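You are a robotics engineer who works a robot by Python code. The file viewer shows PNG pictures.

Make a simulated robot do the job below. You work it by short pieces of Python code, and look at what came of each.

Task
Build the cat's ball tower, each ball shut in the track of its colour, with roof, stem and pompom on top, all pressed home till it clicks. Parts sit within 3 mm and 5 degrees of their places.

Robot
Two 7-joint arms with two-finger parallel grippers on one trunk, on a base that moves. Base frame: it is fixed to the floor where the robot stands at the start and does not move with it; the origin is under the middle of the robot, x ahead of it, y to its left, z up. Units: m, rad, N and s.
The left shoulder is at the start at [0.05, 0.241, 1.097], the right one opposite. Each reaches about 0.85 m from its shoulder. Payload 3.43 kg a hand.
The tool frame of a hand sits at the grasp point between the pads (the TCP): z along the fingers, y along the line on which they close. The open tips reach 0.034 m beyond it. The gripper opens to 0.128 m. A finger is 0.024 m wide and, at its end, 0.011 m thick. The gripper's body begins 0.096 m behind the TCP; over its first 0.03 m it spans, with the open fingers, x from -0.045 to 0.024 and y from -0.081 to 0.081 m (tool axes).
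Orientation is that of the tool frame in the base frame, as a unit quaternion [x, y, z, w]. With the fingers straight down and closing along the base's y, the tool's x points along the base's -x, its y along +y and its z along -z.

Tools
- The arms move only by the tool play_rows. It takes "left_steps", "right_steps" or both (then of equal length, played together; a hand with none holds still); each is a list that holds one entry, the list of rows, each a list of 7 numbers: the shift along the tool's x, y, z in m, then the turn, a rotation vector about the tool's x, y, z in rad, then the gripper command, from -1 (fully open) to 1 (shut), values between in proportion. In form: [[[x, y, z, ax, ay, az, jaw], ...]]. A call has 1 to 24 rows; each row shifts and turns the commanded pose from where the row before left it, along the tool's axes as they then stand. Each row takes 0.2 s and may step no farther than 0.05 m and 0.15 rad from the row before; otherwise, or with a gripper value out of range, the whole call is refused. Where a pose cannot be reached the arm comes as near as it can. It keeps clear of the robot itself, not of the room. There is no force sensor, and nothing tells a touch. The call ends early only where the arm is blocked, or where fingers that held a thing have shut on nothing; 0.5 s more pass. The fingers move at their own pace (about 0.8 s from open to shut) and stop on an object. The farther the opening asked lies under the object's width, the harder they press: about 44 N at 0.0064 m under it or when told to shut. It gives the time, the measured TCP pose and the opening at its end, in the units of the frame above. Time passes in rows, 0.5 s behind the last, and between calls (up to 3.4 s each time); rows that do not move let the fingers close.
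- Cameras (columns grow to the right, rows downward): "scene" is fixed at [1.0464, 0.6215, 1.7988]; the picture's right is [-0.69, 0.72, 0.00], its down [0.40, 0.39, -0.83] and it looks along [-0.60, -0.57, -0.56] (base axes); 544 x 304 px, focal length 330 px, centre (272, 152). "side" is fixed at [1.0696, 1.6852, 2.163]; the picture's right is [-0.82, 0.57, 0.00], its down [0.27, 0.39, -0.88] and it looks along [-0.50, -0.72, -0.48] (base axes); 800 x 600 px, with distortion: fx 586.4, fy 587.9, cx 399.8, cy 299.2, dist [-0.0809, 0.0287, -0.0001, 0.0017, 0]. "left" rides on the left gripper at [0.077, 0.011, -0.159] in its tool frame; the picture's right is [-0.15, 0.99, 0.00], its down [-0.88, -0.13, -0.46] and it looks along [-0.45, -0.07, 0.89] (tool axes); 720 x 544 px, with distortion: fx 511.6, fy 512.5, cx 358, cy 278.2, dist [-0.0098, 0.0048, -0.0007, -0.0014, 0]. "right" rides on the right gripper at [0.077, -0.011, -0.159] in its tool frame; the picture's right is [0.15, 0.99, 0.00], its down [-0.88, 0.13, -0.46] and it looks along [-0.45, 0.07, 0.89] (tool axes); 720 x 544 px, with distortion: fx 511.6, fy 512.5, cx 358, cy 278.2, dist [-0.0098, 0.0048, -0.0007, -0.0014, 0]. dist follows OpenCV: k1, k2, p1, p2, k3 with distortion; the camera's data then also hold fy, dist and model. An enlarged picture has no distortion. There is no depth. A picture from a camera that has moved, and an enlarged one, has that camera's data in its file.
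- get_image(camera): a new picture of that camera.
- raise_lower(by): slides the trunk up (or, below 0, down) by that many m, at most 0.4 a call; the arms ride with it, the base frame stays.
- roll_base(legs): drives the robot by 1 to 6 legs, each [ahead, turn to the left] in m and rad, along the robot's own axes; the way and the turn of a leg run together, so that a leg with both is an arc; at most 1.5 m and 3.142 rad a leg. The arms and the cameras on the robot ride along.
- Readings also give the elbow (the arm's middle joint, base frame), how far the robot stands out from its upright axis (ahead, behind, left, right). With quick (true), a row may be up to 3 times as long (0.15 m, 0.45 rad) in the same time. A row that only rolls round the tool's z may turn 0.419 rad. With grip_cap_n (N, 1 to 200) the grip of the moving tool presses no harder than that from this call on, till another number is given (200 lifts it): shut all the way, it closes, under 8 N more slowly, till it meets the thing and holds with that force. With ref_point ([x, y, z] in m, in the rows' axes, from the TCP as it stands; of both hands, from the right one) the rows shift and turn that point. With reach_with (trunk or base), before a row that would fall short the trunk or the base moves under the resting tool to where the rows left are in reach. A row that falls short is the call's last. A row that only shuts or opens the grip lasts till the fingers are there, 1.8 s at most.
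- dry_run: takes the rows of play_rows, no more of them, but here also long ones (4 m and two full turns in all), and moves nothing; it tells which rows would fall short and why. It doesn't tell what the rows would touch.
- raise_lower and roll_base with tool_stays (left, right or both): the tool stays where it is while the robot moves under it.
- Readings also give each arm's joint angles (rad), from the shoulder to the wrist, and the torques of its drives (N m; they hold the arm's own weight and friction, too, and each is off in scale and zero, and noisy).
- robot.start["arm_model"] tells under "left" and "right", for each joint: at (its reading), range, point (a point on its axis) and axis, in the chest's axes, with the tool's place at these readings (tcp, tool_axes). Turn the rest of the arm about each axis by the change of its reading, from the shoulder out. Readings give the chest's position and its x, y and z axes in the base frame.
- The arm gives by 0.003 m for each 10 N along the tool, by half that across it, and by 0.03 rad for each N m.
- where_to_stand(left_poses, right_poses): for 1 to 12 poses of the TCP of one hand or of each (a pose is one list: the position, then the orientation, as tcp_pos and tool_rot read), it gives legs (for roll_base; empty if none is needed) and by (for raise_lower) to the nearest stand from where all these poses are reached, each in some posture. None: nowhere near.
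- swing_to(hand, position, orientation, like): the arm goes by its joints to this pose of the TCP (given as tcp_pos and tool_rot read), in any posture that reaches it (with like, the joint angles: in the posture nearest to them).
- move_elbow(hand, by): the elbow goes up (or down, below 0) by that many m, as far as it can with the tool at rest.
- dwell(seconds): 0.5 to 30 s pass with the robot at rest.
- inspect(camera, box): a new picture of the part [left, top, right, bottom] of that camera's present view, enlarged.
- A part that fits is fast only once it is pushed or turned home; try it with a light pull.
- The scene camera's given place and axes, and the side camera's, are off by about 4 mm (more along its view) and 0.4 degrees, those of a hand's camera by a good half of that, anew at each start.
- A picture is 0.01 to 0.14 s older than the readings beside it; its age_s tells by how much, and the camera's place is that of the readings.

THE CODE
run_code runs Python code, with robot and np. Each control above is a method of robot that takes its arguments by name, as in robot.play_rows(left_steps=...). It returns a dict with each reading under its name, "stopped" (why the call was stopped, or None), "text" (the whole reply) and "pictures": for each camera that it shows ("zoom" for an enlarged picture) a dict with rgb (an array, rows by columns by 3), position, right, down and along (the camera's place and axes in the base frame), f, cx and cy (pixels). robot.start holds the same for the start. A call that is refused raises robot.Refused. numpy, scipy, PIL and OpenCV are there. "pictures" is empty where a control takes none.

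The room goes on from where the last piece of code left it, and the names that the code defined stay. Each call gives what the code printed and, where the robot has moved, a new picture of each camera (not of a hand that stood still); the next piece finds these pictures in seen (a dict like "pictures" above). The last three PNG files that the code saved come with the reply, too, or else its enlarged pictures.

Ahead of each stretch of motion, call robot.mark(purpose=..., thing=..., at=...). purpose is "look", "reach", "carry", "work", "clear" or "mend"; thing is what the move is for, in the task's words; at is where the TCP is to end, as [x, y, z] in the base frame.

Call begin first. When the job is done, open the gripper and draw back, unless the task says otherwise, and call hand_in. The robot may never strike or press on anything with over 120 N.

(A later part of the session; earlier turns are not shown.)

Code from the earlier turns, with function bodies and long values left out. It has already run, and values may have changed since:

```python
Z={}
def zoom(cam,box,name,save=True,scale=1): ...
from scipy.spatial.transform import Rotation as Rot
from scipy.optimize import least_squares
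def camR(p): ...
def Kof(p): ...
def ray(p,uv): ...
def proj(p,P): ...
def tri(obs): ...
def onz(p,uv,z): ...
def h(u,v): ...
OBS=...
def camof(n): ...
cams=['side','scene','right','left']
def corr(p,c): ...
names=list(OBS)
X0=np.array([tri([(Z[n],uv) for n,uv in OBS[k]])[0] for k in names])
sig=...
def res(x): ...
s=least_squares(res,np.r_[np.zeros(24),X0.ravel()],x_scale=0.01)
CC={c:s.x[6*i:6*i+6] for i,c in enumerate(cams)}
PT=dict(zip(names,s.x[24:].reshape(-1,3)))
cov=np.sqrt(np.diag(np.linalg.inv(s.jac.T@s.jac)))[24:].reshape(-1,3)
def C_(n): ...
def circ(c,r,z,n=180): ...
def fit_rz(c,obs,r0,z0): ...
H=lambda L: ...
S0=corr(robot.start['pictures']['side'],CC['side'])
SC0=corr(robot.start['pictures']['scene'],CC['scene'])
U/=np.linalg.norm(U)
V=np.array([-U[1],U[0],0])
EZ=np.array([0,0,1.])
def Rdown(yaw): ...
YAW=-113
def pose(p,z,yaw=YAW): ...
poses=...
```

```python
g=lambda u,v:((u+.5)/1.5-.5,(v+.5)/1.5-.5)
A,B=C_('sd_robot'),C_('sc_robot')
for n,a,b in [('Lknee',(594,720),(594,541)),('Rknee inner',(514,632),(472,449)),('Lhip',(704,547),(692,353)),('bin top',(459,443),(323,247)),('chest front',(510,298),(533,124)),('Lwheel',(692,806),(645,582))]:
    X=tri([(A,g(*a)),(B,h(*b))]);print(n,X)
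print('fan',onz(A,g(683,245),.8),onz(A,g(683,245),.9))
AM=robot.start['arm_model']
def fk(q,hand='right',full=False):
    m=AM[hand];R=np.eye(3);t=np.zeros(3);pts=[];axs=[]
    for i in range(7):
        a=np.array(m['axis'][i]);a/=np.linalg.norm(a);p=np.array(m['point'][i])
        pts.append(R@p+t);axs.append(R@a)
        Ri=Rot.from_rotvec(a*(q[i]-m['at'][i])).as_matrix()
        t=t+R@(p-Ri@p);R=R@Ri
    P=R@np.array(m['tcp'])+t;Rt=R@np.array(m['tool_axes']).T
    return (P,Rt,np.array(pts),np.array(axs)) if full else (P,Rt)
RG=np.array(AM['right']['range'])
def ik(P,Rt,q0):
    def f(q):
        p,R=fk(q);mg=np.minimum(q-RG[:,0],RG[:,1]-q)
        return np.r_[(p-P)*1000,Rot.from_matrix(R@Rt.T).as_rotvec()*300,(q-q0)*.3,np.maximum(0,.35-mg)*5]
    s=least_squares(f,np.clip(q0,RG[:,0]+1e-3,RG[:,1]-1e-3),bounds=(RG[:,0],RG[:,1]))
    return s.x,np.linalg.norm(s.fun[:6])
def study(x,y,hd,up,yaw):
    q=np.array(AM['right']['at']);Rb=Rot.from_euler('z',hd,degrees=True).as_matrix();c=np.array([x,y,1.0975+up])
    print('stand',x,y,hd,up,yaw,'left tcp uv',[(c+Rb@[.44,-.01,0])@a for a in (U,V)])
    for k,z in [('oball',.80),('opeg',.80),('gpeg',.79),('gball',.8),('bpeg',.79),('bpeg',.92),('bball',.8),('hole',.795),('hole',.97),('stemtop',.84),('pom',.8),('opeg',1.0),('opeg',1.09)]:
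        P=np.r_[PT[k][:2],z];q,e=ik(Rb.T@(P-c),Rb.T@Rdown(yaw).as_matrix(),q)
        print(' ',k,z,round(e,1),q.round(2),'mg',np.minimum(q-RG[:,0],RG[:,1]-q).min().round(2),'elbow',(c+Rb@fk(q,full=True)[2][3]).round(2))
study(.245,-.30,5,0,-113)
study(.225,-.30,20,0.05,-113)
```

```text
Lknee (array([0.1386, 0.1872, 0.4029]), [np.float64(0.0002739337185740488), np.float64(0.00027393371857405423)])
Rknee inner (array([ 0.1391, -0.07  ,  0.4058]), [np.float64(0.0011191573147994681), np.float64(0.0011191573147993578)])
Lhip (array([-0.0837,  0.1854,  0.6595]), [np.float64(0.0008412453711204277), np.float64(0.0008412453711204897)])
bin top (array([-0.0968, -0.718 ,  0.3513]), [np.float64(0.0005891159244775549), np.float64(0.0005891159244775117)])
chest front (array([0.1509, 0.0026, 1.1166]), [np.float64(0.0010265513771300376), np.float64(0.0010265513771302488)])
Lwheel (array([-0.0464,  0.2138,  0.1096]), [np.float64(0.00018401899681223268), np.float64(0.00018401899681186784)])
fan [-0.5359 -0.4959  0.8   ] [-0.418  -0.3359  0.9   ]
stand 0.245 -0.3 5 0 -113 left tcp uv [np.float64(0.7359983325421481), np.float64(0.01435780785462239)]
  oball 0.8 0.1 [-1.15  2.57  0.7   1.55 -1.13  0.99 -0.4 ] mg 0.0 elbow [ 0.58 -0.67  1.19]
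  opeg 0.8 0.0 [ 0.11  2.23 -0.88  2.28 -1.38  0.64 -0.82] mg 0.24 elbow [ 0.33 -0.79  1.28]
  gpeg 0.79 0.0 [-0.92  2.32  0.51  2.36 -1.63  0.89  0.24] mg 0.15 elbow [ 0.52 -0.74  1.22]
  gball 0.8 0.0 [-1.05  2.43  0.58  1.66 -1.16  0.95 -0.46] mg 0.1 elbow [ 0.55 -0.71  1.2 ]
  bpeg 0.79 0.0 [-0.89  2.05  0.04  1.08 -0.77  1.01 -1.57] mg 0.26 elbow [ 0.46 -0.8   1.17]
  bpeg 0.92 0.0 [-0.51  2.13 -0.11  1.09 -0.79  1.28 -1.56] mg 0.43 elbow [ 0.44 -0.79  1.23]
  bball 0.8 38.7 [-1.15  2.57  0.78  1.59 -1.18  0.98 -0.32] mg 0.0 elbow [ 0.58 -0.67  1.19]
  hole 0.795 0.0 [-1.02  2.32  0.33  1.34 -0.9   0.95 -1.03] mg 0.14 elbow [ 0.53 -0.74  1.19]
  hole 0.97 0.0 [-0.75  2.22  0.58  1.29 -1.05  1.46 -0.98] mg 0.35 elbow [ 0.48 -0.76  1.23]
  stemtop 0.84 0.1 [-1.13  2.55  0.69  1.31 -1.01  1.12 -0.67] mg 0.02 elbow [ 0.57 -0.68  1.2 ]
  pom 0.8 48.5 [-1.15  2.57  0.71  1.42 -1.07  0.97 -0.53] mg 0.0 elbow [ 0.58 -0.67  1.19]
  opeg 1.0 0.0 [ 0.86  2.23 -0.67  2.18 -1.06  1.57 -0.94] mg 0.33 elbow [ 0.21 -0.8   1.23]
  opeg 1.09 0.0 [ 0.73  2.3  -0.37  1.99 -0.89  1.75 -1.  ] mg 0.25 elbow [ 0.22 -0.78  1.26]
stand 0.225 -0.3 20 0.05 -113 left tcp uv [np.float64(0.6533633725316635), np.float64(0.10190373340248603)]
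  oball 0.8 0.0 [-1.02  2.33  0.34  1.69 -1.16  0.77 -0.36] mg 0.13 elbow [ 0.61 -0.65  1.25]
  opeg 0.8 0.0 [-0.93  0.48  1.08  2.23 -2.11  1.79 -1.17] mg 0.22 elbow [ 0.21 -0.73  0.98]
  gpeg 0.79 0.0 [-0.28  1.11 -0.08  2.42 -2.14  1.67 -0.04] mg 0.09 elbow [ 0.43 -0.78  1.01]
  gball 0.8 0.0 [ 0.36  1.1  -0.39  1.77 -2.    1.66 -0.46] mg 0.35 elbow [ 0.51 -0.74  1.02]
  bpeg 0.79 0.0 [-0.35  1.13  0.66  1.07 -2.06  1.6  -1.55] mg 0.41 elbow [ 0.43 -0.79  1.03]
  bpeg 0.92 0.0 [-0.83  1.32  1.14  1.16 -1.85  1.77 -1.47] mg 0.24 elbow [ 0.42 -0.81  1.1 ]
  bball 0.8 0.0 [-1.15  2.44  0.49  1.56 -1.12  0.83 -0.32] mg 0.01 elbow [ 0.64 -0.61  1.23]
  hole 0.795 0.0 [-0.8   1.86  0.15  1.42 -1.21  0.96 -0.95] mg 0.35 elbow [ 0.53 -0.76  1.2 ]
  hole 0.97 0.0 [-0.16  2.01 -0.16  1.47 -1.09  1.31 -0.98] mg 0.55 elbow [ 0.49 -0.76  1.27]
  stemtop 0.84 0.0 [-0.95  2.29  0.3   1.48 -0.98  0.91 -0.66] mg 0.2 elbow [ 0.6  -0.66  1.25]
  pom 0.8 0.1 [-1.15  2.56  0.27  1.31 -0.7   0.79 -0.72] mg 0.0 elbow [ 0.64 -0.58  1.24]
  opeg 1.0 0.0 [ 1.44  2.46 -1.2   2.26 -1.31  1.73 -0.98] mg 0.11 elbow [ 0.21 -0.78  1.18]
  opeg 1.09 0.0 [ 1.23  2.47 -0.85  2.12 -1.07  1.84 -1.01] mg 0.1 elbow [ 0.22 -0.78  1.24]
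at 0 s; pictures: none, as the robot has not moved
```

```python
from scipy.optimize import minimize
import time
RG2=RG.copy();RG2[1,0]=1.6
def bestq(P,Rt,q0):
    def eq(x):
        p,R=fk(x[:7]);return np.r_[(p-P)*3,Rot.from_matrix(R@Rt.T).as_rotvec()]
    def jeq(x):
        p,R,pts,ax=fk(x[:7],full=True);return np.c_[np.r_[3*np.cross(ax,p-pts).T,ax.T],np.zeros(6)]
    Ai=np.r_[np.c_[np.eye(7),-np.ones(7)],np.c_[-np.eye(7),-np.ones(7)]];bi=np.r_[-RG2[:,0],RG2[:,1]]
    s=minimize(lambda x:-x[7],np.r_[q0,0],jac=lambda x:np.r_[np.zeros(7),-1],constraints=[{'type':'eq','fun':eq,'jac':jeq},{'type':'ineq','fun':lambda x:Ai@x+bi,'jac':lambda x:Ai}],method='SLSQP',options={'maxiter':40,'ftol':1e-4})
    return s.x[:7],(s.x[7] if np.abs(eq(s.x)).max()<3e-3 else -1)
KEY=[('opeg',.79),('gpeg',.79),('bpeg',.79),('bball',.8),('pom',.8),('opeg',1.08)]
t0=time.time();out=[]
for u in (.31,.34):
  for v in (-.10,-.14,-.18):
    for hd in (15,25,35):
      for up in (-.03,0,.04):
        c=u*U+v*V+[0,0,1.0975+up];Rb=Rot.from_euler('z',hd,degrees=True).as_matrix()
        m=[bestq(Rb.T@(np.r_[PT[k][:2],z]-c),Rb.T@Rdown(-113).as_matrix(),np.array([-.6,2.2,.3,1.7,-1.1,1,-.7]))[1] for k,z in KEY]
        out.append((round(min(m),2),u,v,hd,up,np.round(m,2)))
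  if time.time()-t0>50: break
for o in sorted(out,key=lambda o:-o[0])[:30]: print(o)
```

```text
(np.float64(0.07), 0.31, -0.14, 15, 0, array([0.31, 0.07, 0.34, 0.13, 0.07, 0.16]))
(np.float64(0.05), 0.31, -0.14, 15, -0.03, array([0.25, 0.05, 0.42, 0.17, 0.11, 0.13]))
(np.float64(0.03), 0.31, -0.18, 15, -0.03, array([0.28, 0.09, 0.48, 0.09, 0.03, 0.15]))
(np.float64(0.02), 0.34, -0.18, 15, 0, array([0.21, 0.02, 0.48, 0.08, 0.04, 0.14]))
(np.float64(-0.01), 0.31, -0.18, 15, 0, array([ 0.3 ,  0.11,  0.41,  0.05, -0.01,  0.19]))
(np.float64(-0.01), 0.34, -0.18, 15, -0.03, array([ 0.19, -0.01,  0.48,  0.12,  0.08,  0.11]))
(np.float64(-0.03), 0.34, -0.14, 15, 0, array([ 0.23, -0.03,  0.47,  0.16,  0.12,  0.11]))
(np.float64(-0.08), 0.31, -0.18, 15, 0.04, array([ 0.35,  0.16,  0.26, -0.02, -0.08,  0.23]))
(np.float64(-0.34), 0.34, -0.14, 15, 0.04, array([ 0.25,  0.03,  0.36,  0.09,  0.04, -0.34]))
(np.float64(-0.35), 0.31, -0.1, 15, -0.03, array([-0.35,  0.03, -0.08,  0.26,  0.19,  0.11]))
(np.float64(-0.37), 0.31, -0.1, 15, 0, array([-0.37,  0.06, -0.11,  0.21,  0.14,  0.14]))
(np.float64(-0.42), 0.34, -0.14, 15, -0.03, array([-0.42, -0.05,  0.48,  0.21,  0.17,  0.08]))
(np.float64(-0.87), 0.34, -0.18, 15, 0.04, array([-0.87,  0.07,  0.42,  0.01, -0.03,  0.18]))
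(np.float64(-1.33), 0.31, -0.1, 15, 0.04, array([-1.33,  0.11, -0.25,  0.13,  0.05,  0.17]))
(np.float64(-2.64), 0.34, -0.18, 35, -0.03, array([-1.82, -0.22, -2.64,  0.48,  0.48, -0.19]))
(np.float64(-2.68), 0.31, -0.18, 25, 0.04, array([-2.68,  0.05,  0.36,  0.17,  0.11,  0.05]))
(np.float64(-2.8), 0.34, -0.18, 35, 0, array([-1.93, -0.18, -2.8 ,  0.48,  0.48, -0.19]))
(np.float64(-4.14), 0.34, -0.18, 25, -0.03, array([-4.14, -0.13,  0.48,  0.35,  0.32, -0.04]))
(np.float64(-4.31), 0.31, -0.14, 15, 0.04, array([-4.31,  0.13,  0.11,  0.06, -0.01,  0.19]))
(np.float64(-4.53), 0.34, -0.1, 15, -0.03, array([-4.53, -0.07,  0.46,  0.3 ,  0.25,  0.06]))
(np.float64(-4.96), 0.31, -0.14, 35, -0.03, array([-1.96, -0.11, -4.96,  0.48,  0.48, -3.86]))
(np.float64(-5.01), 0.34, -0.1, 15, 0, array([-5.01, -0.04,  0.39,  0.25,  0.2 , -0.28]))
(np.float64(-5.62), 0.31, -0.14, 35, 0.04, array([-2.12, -3.58, -5.62,  0.48,  0.48, -0.15]))
(np.float64(-5.74), 0.31, -0.18, 35, -0.03, array([-1.85, -0.18, -5.74,  0.48,  0.48, -1.18]))
(np.float64(-6.34), 0.31, -0.18, 25, -0.03, array([-6.34, -0.03,  0.48,  0.32,  0.26,  0.01]))
(np.float64(-6.63), 0.31, -0.14, 25, 0, array([-6.63, -0.03,  0.37,  0.36,  0.3 ,  0.  ]))
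(np.float64(-8.16), 0.34, -0.14, 25, 0, array([-8.16, -0.12,  0.44,  0.4 ,  0.36, -0.05]))
(np.float64(-9.68), 0.34, -0.1, 25, 0, array([-1.96, -0.12, -9.68,  0.48,  0.48, -0.07]))
(np.float64(-10.19), 0.34, -0.18, 35, 0.04, array([ -2.08,  -0.11, -10.19,   0.48,   0.45,  -0.19]))
(np.float64(-10.86), 0.34, -0.14, 35, 0, array([ -1.97, -10.86,  -5.52,   0.48,   0.48,  -6.08]))
at 0 s; pictures: none, as the robot has not moved
```

```python
Pz,Rz_,ptz,axz=fk(np.zeros(7),full=True);print(Pz,Rz_,ptz,axz,sep='\n')
Pz,Rz_,ptz,axz=fk(np.zeros(7),'left',full=True);print(Pz,Rz_,ptz,axz,sep='\n')
```

```text
[ 0.05   -0.2412 -0.846 ]
[[-1.     -0.     -0.0001]
 [-0.      1.     -0.0001]
 [ 0.0001 -0.0001 -1.    ]]
[[ 0.05   -0.1768  0.    ]
 [ 0.05   -0.2412  0.    ]
 [ 0.05   -0.2413 -0.093 ]
 [ 0.07   -0.2413 -0.3099]
 [ 0.05   -0.2413 -0.4059]
 [ 0.0499 -0.2412 -0.61  ]
 [ 0.0499 -0.2412 -0.665 ]]
[[ 0.     -1.      0.    ]
 [-1.      0.     -0.    ]
 [ 0.0001 -0.     -1.    ]
 [-0.     -1.      0.0001]
 [-0.0001 -0.     -1.    ]
 [-0.     -1.      0.0001]
 [-0.0001 -0.0001 -1.    ]]
[ 0.0501  0.2411 -0.8461]
[[-1.      0.0001  0.0002]
 [ 0.0001  1.     -0.    ]
 [-0.0002 -0.     -1.    ]]
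[[ 0.05    0.1767  0.    ]
 [ 0.05    0.2411  0.    ]
 [ 0.05    0.2412 -0.093 ]
 [ 0.07    0.2412 -0.31  ]
 [ 0.0501  0.2411 -0.4061]
 [ 0.05    0.2411 -0.6101]
 [ 0.0501  0.2412 -0.6651]]
[[ 0.     -1.      0.    ]
 [ 1.      0.      0.    ]
 [-0.     -0.0001  1.    ]
 [-0.0001 -1.     -0.    ]
 [-0.0001 -0.      1.    ]
 [-0.0001 -1.      0.    ]
 [-0.0002  0.      1.    ]]
at 0 s; pictures: none, as the robot has not moved
```

```python
PSI=np.radians(np.arange(-180,180,2.))
def allq(P,Rt,hand='right'):
    # returns q[branch, psi, 7], elbow[psi]; chest frame. left handled by mirroring
    if hand=='left':
        M=np.diag([1,-1,1.]);P=M@P;Rt=M@Rt@M
    S=np.array([.05,-.2412,0]);W=P-.236*Rt[:,2];d=W-S;L=np.linalg.norm(d)
    a=np.hypot(.31,.02);b=np.hypot(.30,.02)
    c=(L*L-a*a-b*b)/(2*a*b)
    if abs(c)>1: return None,None
    q4=np.arccos(c)+np.arctan2(.02,.31)+np.arctan2(.02,.30)
    R4=Rot.from_rotvec([0,-q4,0]);e0=np.array([.02,0,-.31]);w0=e0+R4.apply([-.02,0,-.30])
    n=d/L;up=EZ-n*(n@EZ);up/=np.linalg.norm(up)
    n0=w0/L;u0=e0-n0*(n0@e0);u0/=np.linalg.norm(u0)
    Rs=Rot.from_rotvec(PSI[:,None]*n)*Rot.from_matrix(np.c_[n,up,np.cross(n,up)]@np.c_[n0,u0,np.cross(n0,u0)].T)
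    e=-Rs.as_euler('YXZ')
    Rw=(Rs*R4).inv()*Rot.from_matrix(Rt@np.diag([-1,1,-1.]))
    w=-Rw.as_euler('ZYZ');w=np.c_[w[:,0]+np.pi,-w[:,1],w[:,2]+np.pi]
    e2=np.c_[e[:,0]+np.pi,np.pi-e[:,1],e[:,2]+np.pi]
    Q=np.array([np.c_[x,np.full(len(PSI),q4),w] for x in (e,e2)])
    Q=(Q+np.pi)%(2*np.pi)-np.pi
    E=S+Rs.apply(e0)
    if hand=='left': E=E*[1,-1,1]
    return Q,E
def marg(Q): return np.minimum(Q-RG[:,0],RG[:,1]-Q).min(-1)
p,R=fk(np.array(AM['right']['at']));Q,E=allq(p,R);i=np.unravel_index(np.abs(Q-AM['right']['at']).max(-1).argmin(),Q.shape[:2]);print(i,np.degrees(PSI[i[1]]),Q[i])
KEY=[('opeg',.79),('gpeg',.79),('bpeg',.79),('bpeg',.93),('bball',.8),('pom',.8),('pom',.9),('opeg',1.08)]
out=[]
for u in (.25,.28,.31,.34):
  for v in (-.14,-.17,-.20,-.23):
    for hd in (10,20,30,40):
      for up in (0,.04,.08):
        c=u*U+v*V+[0,0,1.0975+up];Rb=Rot.from_euler('z',hd,degrees=True).as_matrix();m=[]
        for k,z in KEY:
            Q,E=allq(Rb.T@(np.r_[PT[k][:2],z]-c),Rb.T@Rdown(-113).as_matrix())
            m.append(-1 if Q is None else min(marg(Q[1]).max(),(Q[1,0,3]-.3)*.5))
        out.append((round(float(min(m)),2),u,v,hd,up,np.round(m,2)))
for o in sorted(out,key=lambda o:-o[0])[:25]: print(o)
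print()
for o in sorted([o for o in out if o[4]==0],key=lambda o:-o[0])[:10]: print(o)
```

```text
(np.int64(1), np.int64(131)) 82.0 [-0.0729  1.9605  0.455   1.9883 -1.0586  1.7284 -2.5763]
(0.1, 0.28, -0.14, 20, 0, array([0.27, 0.12, 0.13, 0.13, 0.19, 0.1 , 0.25, 0.13]))
(0.07, 0.31, -0.14, 20, 0.04, array([0.33, 0.07, 0.25, 0.29, 0.15, 0.08, 0.27, 0.1 ]))
(0.06, 0.25, -0.2, 30, 0, array([0.21, 0.16, 0.15, 0.15, 0.24, 0.12, 0.3 , 0.06]))
(0.05, 0.25, -0.23, 30, 0, array([0.22, 0.19, 0.23, 0.23, 0.17, 0.05, 0.23, 0.09]))
(0.05, 0.28, -0.17, 20, 0, array([0.3 , 0.14, 0.22, 0.22, 0.12, 0.05, 0.18, 0.15]))
(0.05, 0.28, -0.17, 40, 0.04, array([0.29, 0.05, 0.13, 0.19, 0.71, 0.58, 0.61, 0.09]))
(0.05, 0.28, -0.2, 40, 0.04, array([0.29, 0.05, 0.23, 0.28, 0.53, 0.41, 0.59, 0.06]))
(0.05, 0.28, -0.2, 40, 0.08, array([0.4 , 0.12, 0.18, 0.28, 0.32, 0.2 , 0.58, 0.05]))
(0.05, 0.31, -0.14, 30, 0.08, array([0.42, 0.08, 0.19, 0.29, 0.24, 0.16, 0.52, 0.05]))
(0.05, 0.31, -0.14, 40, 0.08, array([0.34, 0.05, 0.1 , 0.23, 0.68, 0.64, 0.69, 0.19]))
(0.05, 0.31, -0.2, 20, 0, array([0.26, 0.07, 0.39, 0.39, 0.1 , 0.05, 0.17, 0.12]))
(0.04, 0.28, -0.17, 40, 0.08, array([0.39, 0.12, 0.04, 0.2 , 0.51, 0.33, 0.6 , 0.08]))
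(0.04, 0.28, -0.2, 30, 0.04, array([0.3 , 0.11, 0.27, 0.31, 0.19, 0.1 , 0.33, 0.04]))
(0.04, 0.28, -0.23, 30, 0, array([0.17, 0.09, 0.35, 0.35, 0.22, 0.14, 0.3 , 0.04]))
(0.04, 0.28, -0.23, 30, 0.04, array([0.31, 0.14, 0.32, 0.37, 0.13, 0.04, 0.25, 0.07]))
(0.04, 0.31, -0.17, 20, 0, array([0.23, 0.04, 0.34, 0.34, 0.17, 0.11, 0.25, 0.1 ]))
(0.04, 0.31, -0.17, 40, 0.08, array([0.38, 0.04, 0.22, 0.31, 0.72, 0.52, 0.67, 0.16]))
(0.04, 0.31, -0.2, 40, 0.08, array([0.44, 0.04, 0.3 , 0.38, 0.38, 0.31, 0.65, 0.13]))
(0.04, 0.31, -0.23, 40, 0.08, array([0.36, 0.05, 0.36, 0.44, 0.26, 0.2 , 0.62, 0.04]))
(0.03, 0.28, -0.14, 30, 0, array([0.23, 0.04, 0.12, 0.12, 0.48, 0.36, 0.56, 0.03]))
(0.03, 0.31, -0.17, 20, 0.04, array([0.35, 0.09, 0.31, 0.35, 0.09, 0.03, 0.2 , 0.13]))
(0.03, 0.34, -0.14, 20, 0.08, array([0.41, 0.06, 0.32, 0.4 , 0.08, 0.03, 0.26, 0.05]))
(0.03, 0.34, -0.2, 20, 0.04, array([0.21, 0.04, 0.46, 0.49, 0.06, 0.03, 0.19, 0.11]))
(0.03, 0.34, -0.23, 20, 0, array([0.11, 0.03, 0.51, 0.52, 0.06, 0.04, 0.16, 0.11]))
(0.02, 0.28, -0.14, 30, 0.04, array([0.34, 0.09, 0.06, 0.15, 0.34, 0.22, 0.51, 0.02]))

(0.1, 0.28, -0.14, 20, 0, array([0.27, 0.12, 0.13, 0.13, 0.19, 0.1 , 0.25, 0.13]))
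(0.06, 0.25, -0.2, 30, 0, array([0.21, 0.16, 0.15, 0.15, 0.24, 0.12, 0.3 , 0.06]))
(0.05, 0.25, -0.23, 30, 0, array([0.22, 0.19, 0.23, 0.23, 0.17, 0.05, 0.23, 0.09]))
(0.05, 0.28, -0.17, 20, 0, array([0.3 , 0.14, 0.22, 0.22, 0.12, 0.05, 0.18, 0.15]))
(0.05, 0.31, -0.2, 20, 0, array([0.26, 0.07, 0.39, 0.39, 0.1 , 0.05, 0.17, 0.12]))
(0.04, 0.28, -0.23, 30, 0, array([0.17, 0.09, 0.35, 0.35, 0.22, 0.14, 0.3 , 0.04]))
(0.04, 0.31, -0.17, 20, 0, array([0.23, 0.04, 0.34, 0.34, 0.17, 0.11, 0.25, 0.1 ]))
(0.03, 0.28, -0.14, 30, 0, array([0.23, 0.04, 0.12, 0.12, 0.48, 0.36, 0.56, 0.03]))
(0.03, 0.34, -0.23, 20, 0, array([0.11, 0.03, 0.51, 0.52, 0.06, 0.04, 0.16, 0.11]))
(0.02, 0.31, -0.14, 20, 0, array([0.21, 0.02, 0.28, 0.28, 0.23, 0.17, 0.31, 0.08]))
at 0 s; pictures: none, as the robot has not moved
```

```python
def marg6(Q): return np.minimum(Q-RG[:,0],RG[:,1]-Q)[...,:6].min(-1)
def mm(c,Rb,k,z,hand):
    Q,E=allq(Rb.T@(np.r_[PT[k][:2],z]-c),Rdown(0).as_matrix(),hand)
    if Q is None: return -1
    m=marg6(Q[1 if hand=='right' else 0]);ok=(PSI>-.2)&(PSI<2.3)
    return min(m[ok].max(),(Q[1,0,3]-.3)*.5)
JOB={'balls':[('bball',.8),('gball',.8),('opeg',.8),('opeg',.95)],'green':[('gpeg',.79),('opeg',.83)],'blue':[('bpeg',.79),('bpeg',.92),('opeg',.88)],'roof':[('hole',.795),('opeg',.93)],'top':[('pom',.8),('stemtop',.84),('opeg',1.08)]}
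out=[]
for u in (.28,.32,.36,.40):
  for v in (-.10,-.15,-.20,-.25,-.30):
    for hd in (-10,-20,-30,-40,-50,-60,-75,-90):
      for up in (0,):
        c=u*U+v*V+[0,0,1.0975+up];Rb=Rot.from_euler('z',hd,degrees=True).as_matrix()
        m=np.array([[min(mm(c,Rb,k,z,hand) for k,z in J) for J in JOB.values()] for hand in ('left','right')])
        out.append((round(float(m.max(0).min()),2),u,v,hd,up,m[0].round(2),m[1].round(2)))
for o in sorted(out,key=lambda o:-o[0])[:30]: print(o)
```

```text
(-0.01, 0.28, -0.25, -90, 0, array([ 0.19, -0.01,  0.02,  0.45,  0.27]), array([-1., -1., -1., -1., -1.]))
(-0.03, 0.28, -0.3, -90, 0, array([ 0.16, -0.03,  0.24,  0.37,  0.18]), array([-1., -1., -1., -1., -1.]))
(-0.06, 0.32, -0.3, -75, 0, array([ 0.38, -0.06,  0.11,  0.55,  0.34]), array([-1.88, -1.82, -1.85, -1.87, -1.  ]))
(-0.07, 0.32, -0.2, -90, 0, array([ 0.25, -0.07, -0.02,  0.51,  0.33]), array([-1., -1., -1., -1., -1.]))
(-0.11, 0.36, -0.25, -75, 0, array([ 0.32, -0.11,  0.07,  0.59,  0.33]), array([-2.03, -1.94, -1.98, -2.01, -2.07]))
(-0.11, 0.4, -0.3, -60, 0, array([ 0.37, -0.11,  0.07,  0.6 ,  0.5 ]), array([-1.  , -1.69, -1.  , -1.  , -2.33]))
(-0.14, 0.32, -0.25, -90, 0, array([ 0.15, -0.14,  0.25,  0.48,  0.26]), array([-1., -1., -1., -1., -1.]))
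(-0.14, 0.4, -0.15, -90, 0, array([ 0.18, -0.14,  0.15,  0.58,  0.26]), array([-1.95, -1.89, -1.92, -1.94, -1.  ]))
(-0.16, 0.32, -0.3, -90, 0, array([ 0.14, -0.16,  0.3 ,  0.33,  0.19]), array([-1., -1., -1., -1., -1.]))
(-0.18, 0.36, -0.2, -90, 0, array([ 0.22, -0.18,  0.23,  0.54,  0.31]), array([-1.  , -1.46, -1.  , -1.  , -1.  ]))
(-0.18, 0.36, -0.3, -75, 0, array([ 0.33, -0.18,  0.29,  0.48,  0.29]), array([-1.98, -1.87, -1.92, -1.96, -2.02]))
(-0.2, 0.4, -0.25, -75, 0, array([ 0.26, -0.2 ,  0.25,  0.59,  0.29]), array([-2.1 , -1.98, -2.04, -2.09, -2.18]))
(-0.22, 0.4, -0.1, -10, 0, array([-1., -1., -1., -1., -1.]), array([-0.18,  0.08,  0.04,  0.08, -0.22]))
(-0.25, 0.36, -0.25, -90, 0, array([ 0.14, -0.25,  0.38,  0.4 ,  0.21]), array([-1.  , -1.72, -1.73, -1.  , -1.  ]))
(-0.27, 0.4, -0.2, -90, 0, array([ 0.19, -0.27,  0.35,  0.52,  0.27]), array([-1.92, -1.83, -1.87, -1.91, -1.  ]))
(-0.28, 0.36, -0.3, -90, 0, array([ 0.12, -0.28,  0.21,  0.24,  0.16]), array([-1.7 , -1.64, -1.68, -1.7 , -1.  ]))
(-0.29, 0.36, -0.1, -10, 0, array([-1., -1., -1., -1., -1.]), array([-0.23,  0.18, -0.21, -0.02, -0.29]))
(-0.29, 0.4, -0.3, -75, 0, array([ 0.26, -0.29,  0.38,  0.41,  0.26]), array([-2.06, -1.92, -1.98, -2.04, -2.14]))
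(-0.32, 0.4, -0.15, -10, 0, array([-1., -1., -1., -1., -1.]), array([-0.3 ,  0.04,  0.1 ,  0.02, -0.32]))
(-0.35, 0.4, -0.3, -30, 0, array([ 0.18,  0.18, -1.  ,  0.1 ,  0.13]), array([-2.  , -1.98, -0.35, -2.29, -1.  ]))
(-0.36, 0.4, -0.25, -90, 0, array([ 0.12, -0.36,  0.31,  0.34,  0.17]), array([-1.89, -1.78, -1.83, -1.87, -1.89]))
(-0.39, 0.4, -0.3, -90, 0, array([ 0.1 , -0.39,  0.14,  0.17,  0.14]), array([-1.86, -1.73, -1.79, -1.84, -1.86]))
(-0.41, 0.36, -0.15, -10, 0, array([-1., -1., -1., -1., -1.]), array([-0.34,  0.06, -0.09, -0.07, -0.41]))
(-0.42, 0.4, -0.3, -20, 0, array([-0.05, -0.04, -1.  , -1.  , -0.11]), array([-2.15, -0.45, -0.12, -0.42, -1.  ]))
(-0.43, 0.4, -0.3, -10, 0, array([-0.28, -0.27, -1.  , -1.  , -0.43]), array([-2.13, -0.3 ,  0.07, -0.19, -1.  ]))
(-0.45, 0.4, -0.1, -20, 0, array([-1., -1., -1., -1., -1.]), array([-0.38,  0.03, -0.19, -0.12, -0.45]))
(-0.46, 0.4, -0.2, -10, 0, array([-1., -1., -1., -1., -1.]), array([-0.42, -0.07,  0.12, -0.04, -0.46]))
(-1.0, 0.28, -0.1, -10, 0, array([-1., -1., -1., -1., -1.]), array([-0.37,  0.13, -1.  , -1.  , -1.  ]))
(-1.0, 0.28, -0.1, -20, 0, array([-1., -1., -1., -1., -1.]), array([-1.  , -0.04, -1.  , -1.  , -1.  ]))
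(-1.0, 0.28, -0.1, -30, 0, array([-1., -1., -1., -1., -1.]), array([-1.  , -0.21, -1.  , -1.  , -1.  ]))
at 0 s; pictures: none, as the robot has not moved
```

```python
def mm0(c,Rb,k,z,hand='right'):
    Q,E=allq(Rb.T@(np.r_[PT[k][:2],z]-c),Rdown(0).as_matrix(),hand)
    if Q is None: return -1
    m=marg6(Q[0]);ok=(PSI>-.2)&(PSI<1.9)
    return min(m[ok].max(),(Q[1,0,3]-.3)*.7)
out=[]
for u in (.28,.31,.34,.37,.40):
  for v in (-.06,-.10,-.14,-.18,-.22,-.26):
    for hd in (10,0,-10,-20,-30):
      for up in (0,.06,.12):
        c=u*U+v*V+[0,0,1.0975+up];Rb=Rot.from_euler('z',hd,degrees=True).as_matrix()
        m=np.array([mm0(c,Rb,k,z) for k,z in KEY])
        lt=c+Rb@[.44,-.01,0]
        out.append((round(float(m.min()),2),u,v,hd,up,m.round(2),round(lt@U,2).item(),round(lt@V,2).item()))
for o in sorted(out,key=lambda o:-o[0])[:20]: print(o)
print()
for o in sorted([o for o in out if o[4]==0],key=lambda o:-o[0])[:20]: print(o)
```

```text
(0.21, 0.4, -0.14, -20, 0.06, array([0.43, 0.36, 0.29, 0.39, 0.47, 0.29, 0.38, 0.21]), 0.84, -0.13)
(0.19, 0.4, -0.18, -20, 0, array([0.32, 0.36, 0.44, 0.44, 0.36, 0.21, 0.23, 0.19]), 0.84, -0.17)
(0.17, 0.4, -0.22, -10, 0.12, array([0.35, 0.48, 0.53, 0.64, 0.43, 0.17, 0.36, 0.18]), 0.83, -0.13)
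(0.14, 0.4, -0.22, -10, 0.06, array([0.23, 0.37, 0.61, 0.55, 0.48, 0.31, 0.4 , 0.14]), 0.83, -0.13)
(0.14, 0.4, -0.26, -10, 0, array([0.14, 0.39, 0.68, 0.47, 0.36, 0.19, 0.21, 0.15]), 0.83, -0.17)
(0.12, 0.4, -0.1, -20, 0.06, array([0.49, 0.31, 0.15, 0.29, 0.59, 0.4 , 0.48, 0.12]), 0.84, -0.09)
(0.12, 0.4, -0.14, -20, 0, array([0.36, 0.28, 0.36, 0.37, 0.49, 0.36, 0.37, 0.12]), 0.84, -0.13)
(0.12, 0.4, -0.14, -20, 0.12, array([0.54, 0.47, 0.12, 0.38, 0.42, 0.14, 0.34, 0.27]), 0.84, -0.13)
(0.11, 0.37, -0.18, -10, 0.12, array([0.48, 0.48, 0.29, 0.49, 0.46, 0.11, 0.33, 0.15]), 0.8, -0.09)
(0.11, 0.37, -0.22, -10, 0, array([0.26, 0.38, 0.53, 0.46, 0.46, 0.17, 0.19, 0.11]), 0.8, -0.13)
(0.11, 0.37, -0.26, 0, 0.12, array([0.32, 0.5 , 0.58, 0.63, 0.42, 0.12, 0.33, 0.11]), 0.78, -0.1)
(0.11, 0.4, -0.18, -20, 0.06, array([0.39, 0.43, 0.37, 0.47, 0.33, 0.11, 0.24, 0.29]), 0.84, -0.17)
(0.1, 0.37, -0.14, -10, 0.12, array([0.53, 0.42, 0.18, 0.41, 0.56, 0.29, 0.44, 0.1 ]), 0.8, -0.05)
(0.1, 0.37, -0.14, -20, 0, array([0.47, 0.39, 0.1 , 0.11, 0.43, 0.12, 0.14, 0.18]), 0.81, -0.13)
(0.09, 0.34, -0.14, 0, 0.12, array([0.49, 0.37, 0.16, 0.4 , 0.64, 0.39, 0.53, 0.09]), 0.75, 0.02)
(0.09, 0.4, -0.18, -10, 0.12, array([0.39, 0.4 , 0.47, 0.63, 0.58, 0.35, 0.49, 0.09]), 0.83, -0.09)
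(0.08, 0.34, -0.18, -10, 0, array([0.4 , 0.39, 0.29, 0.29, 0.47, 0.09, 0.12, 0.08]), 0.77, -0.09)
(0.08, 0.4, -0.06, -10, 0.12, array([0.51, 0.26, 0.08, 0.36, 0.79, 0.61, 0.69, 0.11]), 0.83, 0.03)
(0.08, 0.4, -0.1, -10, 0.12, array([0.5 , 0.29, 0.27, 0.47, 0.75, 0.54, 0.66, 0.08]), 0.83, -0.01)
(0.07, 0.31, -0.18, 10, 0.12, array([0.37, 0.38, 0.24, 0.45, 0.62, 0.38, 0.51, 0.07]), 0.69, 0.05)

(0.19, 0.4, -0.18, -20, 0, array([0.32, 0.36, 0.44, 0.44, 0.36, 0.21, 0.23, 0.19]), 0.84, -0.17)
(0.14, 0.4, -0.26, -10, 0, array([0.14, 0.39, 0.68, 0.47, 0.36, 0.19, 0.21, 0.15]), 0.83, -0.17)
(0.12, 0.4, -0.14, -20, 0, array([0.36, 0.28, 0.36, 0.37, 0.49, 0.36, 0.37, 0.12]), 0.84, -0.13)
(0.11, 0.37, -0.22, -10, 0, array([0.26, 0.38, 0.53, 0.46, 0.46, 0.17, 0.19, 0.11]), 0.8, -0.13)
(0.1, 0.37, -0.14, -20, 0, array([0.47, 0.39, 0.1 , 0.11, 0.43, 0.12, 0.14, 0.18]), 0.81, -0.13)
(0.08, 0.34, -0.18, -10, 0, array([0.4 , 0.39, 0.29, 0.29, 0.47, 0.09, 0.12, 0.08]), 0.77, -0.09)
(0.06, 0.4, -0.1, -20, 0, array([0.42, 0.23, 0.25, 0.25, 0.61, 0.46, 0.47, 0.06]), 0.84, -0.09)
(0.05, 0.4, -0.22, -10, 0, array([0.15, 0.29, 0.67, 0.45, 0.51, 0.38, 0.39, 0.05]), 0.83, -0.13)
(0.03, 0.37, -0.06, -10, 0, array([0.36, 0.15, 0.09, 0.09, 0.69, 0.6 , 0.57, 0.03]), 0.8, 0.03)
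(0.03, 0.4, -0.06, -20, 0, array([0.5 , 0.19, 0.04, 0.05, 0.69, 0.54, 0.55, 0.03]), 0.84, -0.05)
(0.01, 0.28, -0.14, 10, 0, array([0.37, 0.24, 0.03, 0.04, 0.68, 0.46, 0.47, 0.01]), 0.66, 0.09)
(0.01, 0.31, -0.14, 0, 0, array([0.35, 0.28, 0.16, 0.16, 0.65, 0.38, 0.4 , 0.01]), 0.72, 0.02)
(0.01, 0.34, -0.06, 0, 0, array([0.36, 0.12, 0.01, 0.02, 0.68, 0.66, 0.56, 0.02]), 0.75, 0.1)
(0.01, 0.37, -0.18, -10, 0, array([0.29, 0.3 , 0.47, 0.45, 0.59, 0.34, 0.36, 0.01]), 0.8, -0.09)
(-0.0, 0.31, -0.1, 10, 0, array([ 0.31,  0.11,  0.16,  0.16,  0.68,  0.66,  0.54, -0.  ]), 0.69, 0.13)
(-0.0, 0.34, -0.14, -10, 0, array([ 0.45,  0.33,  0.17,  0.17,  0.57,  0.27,  0.29, -0.  ]), 0.77, -0.05)
(-0.0, 0.34, -0.26, 0, 0, array([ 0.22,  0.4 ,  0.59,  0.42,  0.44,  0.12,  0.14, -0.  ]), 0.75, -0.1)
(-0.01, 0.28, -0.18, 10, 0, array([ 0.28,  0.28,  0.24,  0.24,  0.63,  0.37,  0.38, -0.01]), 0.66, 0.05)
(-0.01, 0.34, -0.06, 10, 0, array([ 0.21,  0.01,  0.2 ,  0.2 ,  0.66,  0.67,  0.52, -0.01]), 0.72, 0.17)
(-0.01, 0.34, -0.1, 0, 0, array([ 0.28,  0.14,  0.26,  0.26,  0.68,  0.61,  0.56, -0.01]), 0.75, 0.06)
at 0 s; pictures: none, as the robot has not moved
```

```python
KEY=[('opeg',.79,0),('gpeg',.79,0),('gpeg',.87,0),('bpeg',.79,0),('bpeg',.93,0),('bball',.8,0),('pom',.8,0),('opeg',1.0,0),('opeg',1.08,.12)]
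def ev(u,v,hd,up):
    c=u*U+v*V+[0,0,1.0975+up];Rb=Rot.from_euler('z',hd,degrees=True).as_matrix();m=[]
    for k,z,dz in KEY:
        Q,E=allq(Rb.T@(np.r_[PT[k][:2],z-(dz-up if dz else 0)]-c),Rb.T@Rdown(-113).as_matrix())
        m.append(-1 if Q is None else min(marg(Q[1]).max(),(Q[1,0,3]-.3)*.5))
    return np.array(m)
out=[]
for u in (.24,.26,.28,.30):
  for v in (-.16,-.19,-.22,-.25):
    for hd in (20,25,30,35,40):
        m=ev(u,v,hd,0);out.append((round(float(min(m)),2),u,v,hd,np.round(m,2)))
for o in sorted(out,key=lambda o:-o[0])[:25]: print(o)
print('pedal',onz(B,h(350,385),.03))
```

```text
(0.1, 0.26, -0.22, 30, array([0.2 , 0.15, 0.11, 0.25, 0.26, 0.21, 0.11, 0.1 , 0.11]))
(0.08, 0.24, -0.25, 35, array([0.19, 0.2 , 0.16, 0.22, 0.22, 0.22, 0.08, 0.08, 0.09]))
(0.08, 0.28, -0.25, 30, array([0.19, 0.12, 0.08, 0.38, 0.38, 0.17, 0.1 , 0.1 , 0.11]))
(0.07, 0.26, -0.16, 25, array([0.24, 0.15, 0.12, 0.07, 0.07, 0.23, 0.12, 0.15, 0.15]))
(0.07, 0.26, -0.19, 30, array([0.19, 0.12, 0.09, 0.18, 0.18, 0.28, 0.17, 0.07, 0.07]))
(0.07, 0.28, -0.16, 20, array([0.29, 0.13, 0.1 , 0.19, 0.19, 0.14, 0.07, 0.2 , 0.21]))
(0.07, 0.28, -0.19, 25, array([0.21, 0.1 , 0.07, 0.27, 0.27, 0.19, 0.11, 0.12, 0.14]))
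(0.06, 0.26, -0.19, 25, array([0.26, 0.17, 0.14, 0.18, 0.18, 0.16, 0.06, 0.17, 0.18]))
(0.05, 0.28, -0.22, 25, array([0.25, 0.14, 0.1 , 0.33, 0.33, 0.13, 0.05, 0.16, 0.18]))
(0.05, 0.3, -0.19, 20, array([0.28, 0.09, 0.06, 0.34, 0.34, 0.11, 0.05, 0.18, 0.21]))
(0.04, 0.24, -0.22, 30, array([0.23, 0.21, 0.18, 0.15, 0.15, 0.17, 0.04, 0.15, 0.15]))
(0.04, 0.24, -0.22, 35, array([0.2 , 0.17, 0.13, 0.14, 0.14, 0.3 , 0.15, 0.04, 0.04]))
(0.04, 0.26, -0.16, 30, array([0.22, 0.11, 0.07, 0.06, 0.07, 0.37, 0.24, 0.04, 0.04]))
(0.04, 0.26, -0.25, 30, array([0.23, 0.18, 0.15, 0.31, 0.31, 0.14, 0.04, 0.15, 0.15]))
(0.04, 0.26, -0.25, 35, array([0.16, 0.13, 0.09, 0.31, 0.31, 0.26, 0.15, 0.04, 0.04]))
(0.04, 0.28, -0.16, 25, array([0.2 , 0.08, 0.04, 0.2 , 0.2 , 0.26, 0.18, 0.1 , 0.1 ]))
(0.04, 0.28, -0.22, 30, array([0.17, 0.08, 0.04, 0.33, 0.33, 0.24, 0.16, 0.07, 0.06]))
(0.03, 0.3, -0.16, 20, array([0.24, 0.06, 0.03, 0.28, 0.28, 0.17, 0.11, 0.15, 0.17]))
(0.03, 0.3, -0.22, 25, array([0.21, 0.07, 0.03, 0.4 , 0.4 , 0.16, 0.1 , 0.13, 0.13]))
(0.03, 0.3, -0.25, 25, array([0.2 , 0.12, 0.08, 0.44, 0.44, 0.09, 0.03, 0.17, 0.18]))
(0.02, 0.28, -0.19, 30, array([0.17, 0.05, 0.02, 0.27, 0.27, 0.32, 0.23, 0.03, 0.03]))
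(0.02, 0.3, -0.25, 30, array([0.15, 0.06, 0.02, 0.44, 0.44, 0.19, 0.14, 0.07, 0.06]))
(0.01, 0.26, -0.19, 40, array([0.23, 0.06, 0.02, 0.13, 0.13, 0.67, 0.53, 0.01, 0.01]))
(0.01, 0.28, -0.19, 20, array([0.32, 0.16, 0.13, 0.26, 0.26, 0.08, 0.01, 0.23, 0.25]))
(0.0, 0.26, -0.22, 25, array([0.29, 0.2 , 0.17, 0.25, 0.25, 0.1 , 0.  , 0.21, 0.22]))
pedal [-0.049  -0.5895  0.03  ]
at 0 s; pictures: none, as the robot has not moved
```

```python
def rows_from(P,R,wps):
    rows=[]
    for p,r,j in wps:
        rows.append(list(map(float,np.r_[R.inv().apply(p-P),(R.inv()*r).as_rotvec(),j])));P,R=np.array(p),r
    return rows
def virt(u,v,hd,seq,yaw=-113,up=0):
    c=u*U+v*V+[0,0,up];Rb=Rot.from_euler('z',hd,degrees=True)
    wps=[(Rb.inv().apply(np.r_[PT[k][:2],z]-c),Rb.inv()*Rdown(yaw),-1) for k,z in seq]
    r=robot.dry_run(right_steps=[rows_from(np.array(robot.start['right_tcp_pos']),Rot.from_quat(robot.start['right_tool_rot']),wps)])
    print(u,v,hd,r['text'])
seq=[('oball',.92),('oball',.8),('oball',.9),('opeg',.88),('opeg',.79),('gpeg',.87),('gpeg',.79),('gpeg',.86),('opeg',.86),('bpeg',.92),('bpeg',.79),('bpeg',.92),('opeg',.92),('bball',.9),('bball',.8),('stemtop',.84),('stemtop',.92),('opeg',1.02),('opeg',.96),('pom',.92),('pom',.8),('pom',.92),('opeg',1.08)]
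for st in [(.26,-.22,30),(.28,-.21,27),(.28,-.18,24),(.25,-.22,27),(.28,-.22,33)]:
    try: virt(*st,seq)
    except Exception as e: print(e)
```

```text
row 22 goes too far
row 22 goes too far
row 22 goes too far
row 22 goes too far
row 22 goes too far
at 0 s; pictures: scene, side
```

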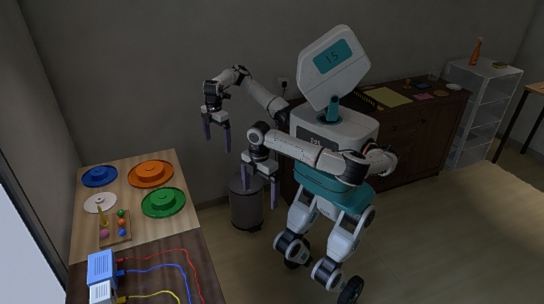

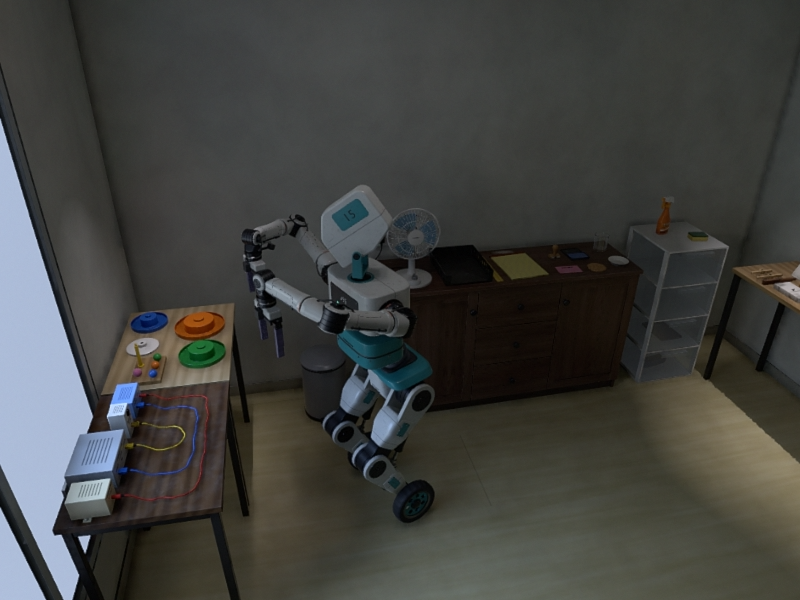

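```python
for st in [(.26,-.22,30),(.28,-.21,27),(.28,-.18,24),(.25,-.22,27),(.28,-.22,33),(.30,-.17,15),(.32,-.16,5)]:
    for sq in (seq[:15],seq[13:]):
        try: virt(*st,sq)
        except Exception as e: print(e)
```

```text
0.26 -0.22 30 every row is in reach
0.26 -0.22 30 every row is in reach
0.28 -0.21 27 every row is in reach
0.28 -0.21 27 every row is in reach
0.28 -0.18 24 every row is in reach
0.28 -0.18 24 every row is in reach
0.25 -0.22 27 every row is in reach
0.25 -0.22 27 every row is in reach
0.28 -0.22 33 right hand would fall short: row 6, 13, 14 (row 6: joint 4 at its end (1 is at the shoulder); short by 0.054 m and 0.0 rad; another posture of the arm reaches the last pose; with reach_with the robot looks for a place from which the rows are in reach)
0.28 -0.22 33 right hand would fall short: row 6, 10 (row 6: joint 2, 6 at its end (1 is at the shoulder); short by 0.01 m and 0.0 rad; another posture of the arm reaches the last pose; with reach_with the robot looks for a place from which the rows are in reach)
0.3 -0.17 15 every row is in reach
0.3 -0.17 15 every row is in reach
0.32 -0.16 5 every row is in reach
0.32 -0.16 5 right hand would fall short: row 2, 3, 5, 6, 7, 8, 9 (row 2: joint 1, 2 at its end (1 is at the shoulder); short by 0.101 m and 0.0 rad; another posture of the arm reaches the last pose; with reach_with the robot looks for a place from which the rows are in reach)
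at 0 s; pictures: scene, side
```

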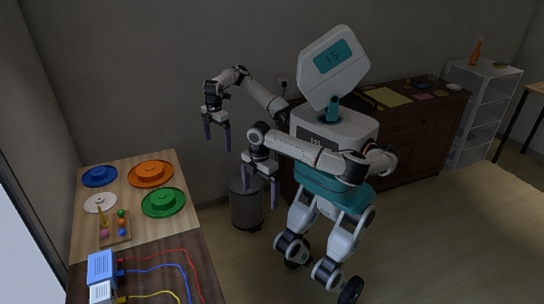

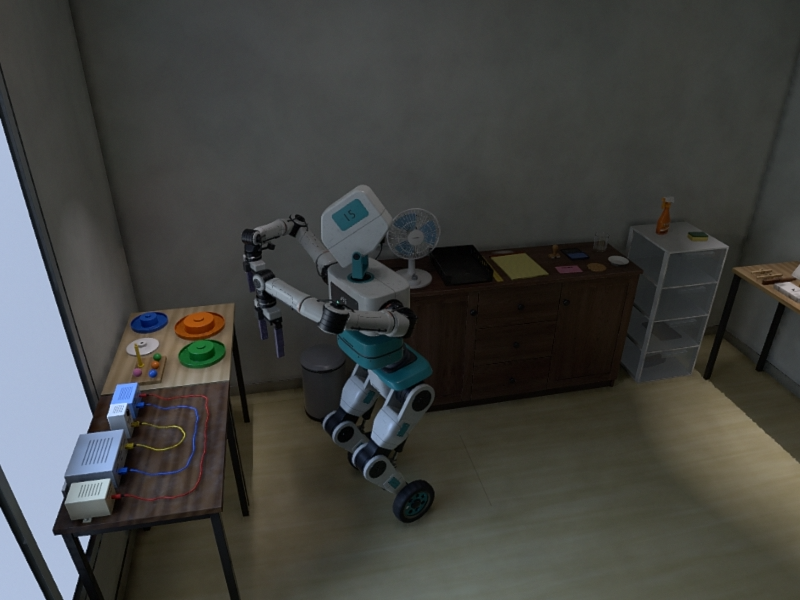

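```python
print('pad',tri([(A,g(930,247)),(SC0,(390,108))]),tri([(A,g(1020,235)),(SC0,(413,101))]))
r=ray(A,g(850,268));t=(-.54-A['position']@V)/(r@V);print('top edge',A['position']+t*r)
def sim(legs,x=0,y=0,th=0.002):
    out=[]
    for a,b in legs:
        for i in range(50):
            th+=b/100;x+=a/50*np.cos(th);y+=a/50*np.sin(th);th+=b/100;out.append((x,y,th))
    return np.array(out)
goal=np.r_[(.26*U-.205*V)[:2],np.radians(28)]
for a1,a3 in [(0,0),(.08,0),(.12,0),(.10,.04)]:
    s=least_squares(lambda p:sim([[a1,p[0]],[p[1],0],[a3,p[2]]])[-1]-goal,[-1,.3,1.5]);p=s.x
    T=sim([[a1,p[0]],[p[1],0],[a3,p[2]]])
    def w(q): return np.c_[T[:,0]+q[0]*np.cos(T[:,2])-q[1]*np.sin(T[:,2]),T[:,1]+q[0]*np.sin(T[:,2])+q[1]*np.cos(T[:,2])]
    d=lambda q,o:np.linalg.norm(w(q)-o,axis=1).min().round(3)
    print(a1,a3,p,'elbow-fan',d((.078,-.525),(-.536,-.496)),'hand-fan',d((.336,-.383),(-.536,-.496)),'wheel-pedal',min(d((x,-.24),(-.049,-.59)) for x in (-.156,-.05,.064)),'knee-bin',d((.21,-.19),(-.097,-.718))-.125,'hand v',(w((.336,-.383))@V[:2]).min())
```

```text
pad (array([-0.9406, -0.185 ,  0.8055]), [np.float64(0.000680290595716381), np.float64(0.0006802905957163818)]) (array([-1.1306, -0.1134,  0.8121]), [np.float64(0.002940631014308393), np.float64(0.00294063101430851)])
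top edge [-0.7864 -0.2556  0.7735]
0 0 [-1.0671  0.3311  1.5538] elbow-fan 0.184 hand-fan 0.364 wheel-pedal 0.08 knee-bin 0.121 hand v -0.7137940140871328
0.08 0 [-1.1954  0.2661  1.6821] elbow-fan 0.198 hand-fan 0.366 wheel-pedal 0.08 knee-bin 0.10200000000000001 hand v -0.7144758529458421
0.12 0 [-1.2692  0.2341  1.7559] elbow-fan 0.201 hand-fan 0.361 wheel-pedal 0.08 knee-bin 0.095 hand v -0.7144733553593011
0.1 0.04 [-1.325   0.2255  1.8117] elbow-fan 0.173 hand-fan 0.321 wheel-pedal 0.072 knee-bin 0.088 hand v -0.7172649407700675
at 0 s; pictures: none, as the robot has not moved
```

```python
robot.mark(purpose="reach", thing="orange ball (drive to the table)", at=[0.636,-0.47,1.042])
r=robot.roll_base(legs=[[0.08,-1.195],[0.266,0],[0,1.682]])
print(r['text']);LAST=r
```

```text
t: 9.0
left_tcp_pos: [0.5555, -0.0921, 1.0378]
left_tool_rot: [-0.24, 0.971, -0.001, 0.0]
left_grip_width: 0.1281
left_joint angles: [1.984, 0.143, -1.555, 1.372, -1.182, 1.721, -1.878]
left_joint torques: [16.43, 2.28, 8.12, -2.24, 0.01, 0.12, 0.04]
left_elbow: [0.3288, 0.1026, 1.221]
right_tcp_pos: [0.6336, -0.4707, 1.0416]
right_tool_rot: [-0.239, 0.971, -0.001, -0.001]
right_grip_width: 0.1278
right_joint angles: [-0.082, 1.955, 0.466, 1.99, -1.063, 1.733, -2.573]
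right_joint torques: [5.98, 8.32, 5.15, -2.54, -0.06, 0.07, -0.02]
right_elbow: [0.4704, -0.7177, 1.2172]
trunk travel left (down, up): [-0.268, 0.133]
robot x, y, heading: [0.1589, -0.2837, 0.481]
stands out: [0.486, 0.28, 0.322, 0.597]
chest position: [0.1594, -0.2882, 1.0972]
chest axes: [[0.8854, 0.4648, 0.0], [-0.4648, 0.8854, 0.0001], [0.0, -0.0001, 1.0]]
at 9 s; pictures: scene, right, left, side
```

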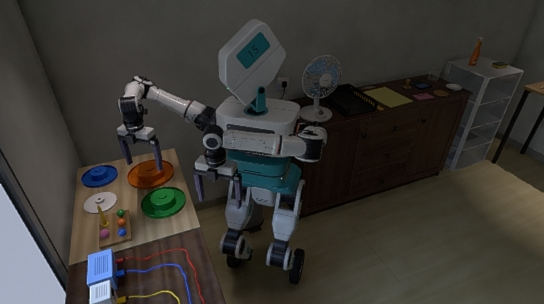

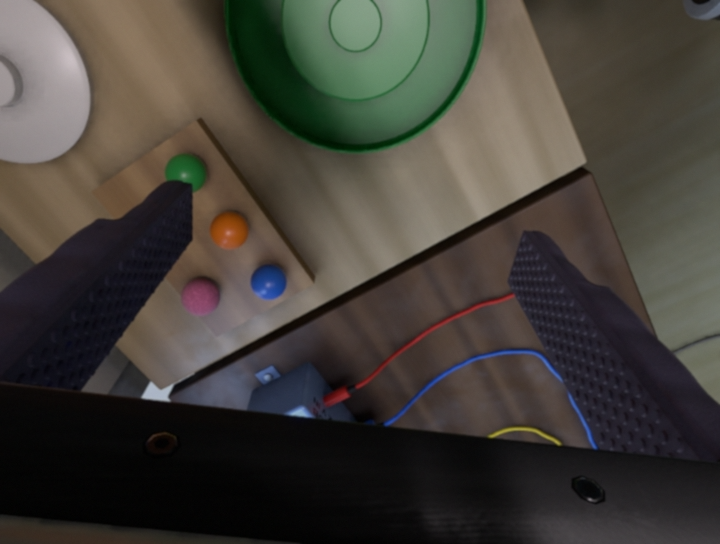

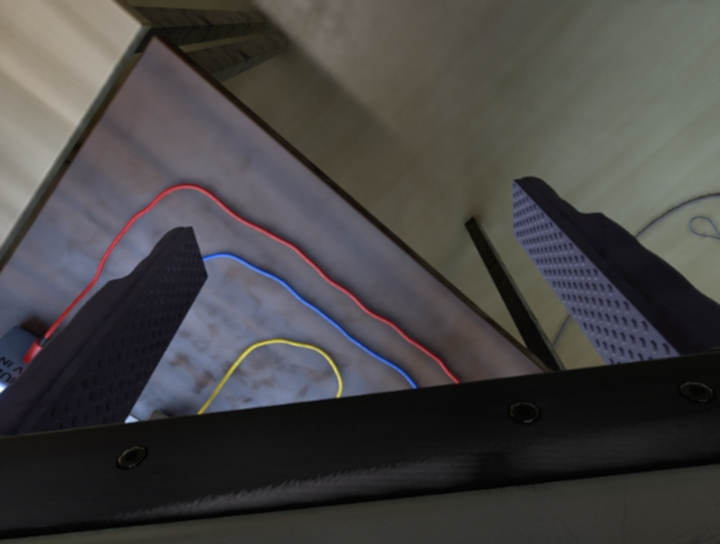

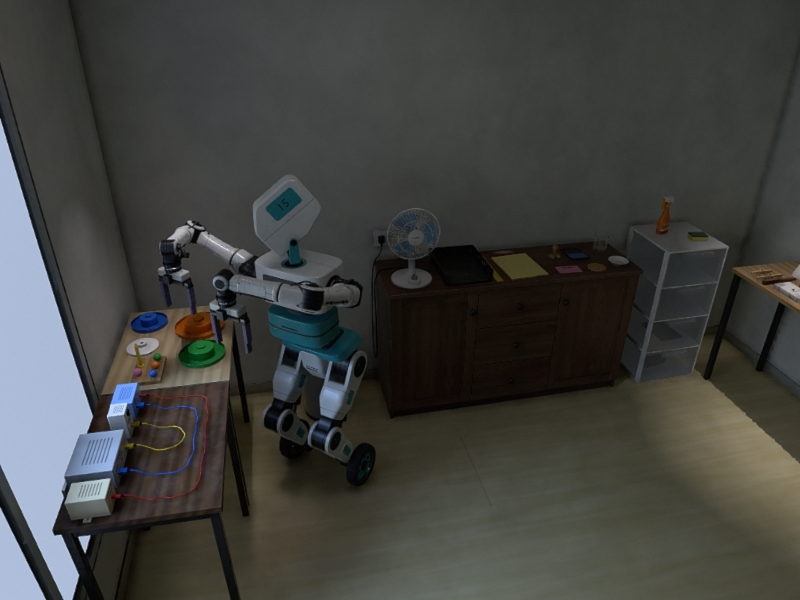

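```python
Z['r_1full']=seen['right']
print(LAST['right_tcp_pos'],LAST['right_tool_rot'],{a:b for a,b in seen['right'].items() if a!='rgb'})
print({k:proj(C_('r_1full'),PT[k]).round(1) for k in PT})
zoom("right",[90,105,330,320],"r_1balls")
zoom("right",[270,0,440,110],"r_1green")
zoom("right",[540,130,630,200],"r_1corner")
```

```text
[0.6336, -0.4707, 1.0416] [-0.239, 0.971, -0.001, -0.001] {'position': array([ 0.5722, -0.5147,  1.2016]), 'right': array([-0.5888,  0.8083, -0.0008]), 'down': array([0.7191, 0.5242, 0.4563]), 'along': array([ 0.3693,  0.2682, -0.8898]), 'f': 511.6, 'cx': 358.0, 'cy': 278.2, 'fy': 512.5, 'dist': array([-0.0098,  0.0048, -0.0007, -0.0014,  0.    ]), 'model': 'radial', 'age_s': 0.021}
{'gpeg': array([[358. ,  22.9]]), 'opeg': array([[  79.7, -376.6]]), 'bpeg': array([[-326.8, -244.1]]), 'hole': array([[-8.2, 79.8]]), 'stemtop': array([[107.7, 287.7]]), 'gball': array([[188.1, 172.7]]), 'oball': array([[231.4, 229. ]]), 'bball': array([[269.6, 279.9]]), 'pom': array([[202.5, 294.9]]), 'collar': array([[158.4, 232.8]]), 'brd1': array([[198.8, 120.1]]), 'brd2': array([[315. , 281.8]]), 'brd2b': array([[314.5, 272.9]]), 'corner': array([[586.9, 162.4]]), 'corner3': array([[-579.8, -354.8]])}
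r_1balls 2.54 times; it has an f, cx and cy of its own (546, 720, 3)
r_1green 4.23 times; it has an f, cx and cy of its own (546, 720, 3)
r_1corner 7.78 times; it has an f, cx and cy of its own (546, 720, 3)
at 9 s; pictures: r_1balls.png, r_1green.png, r_1corner.png
```

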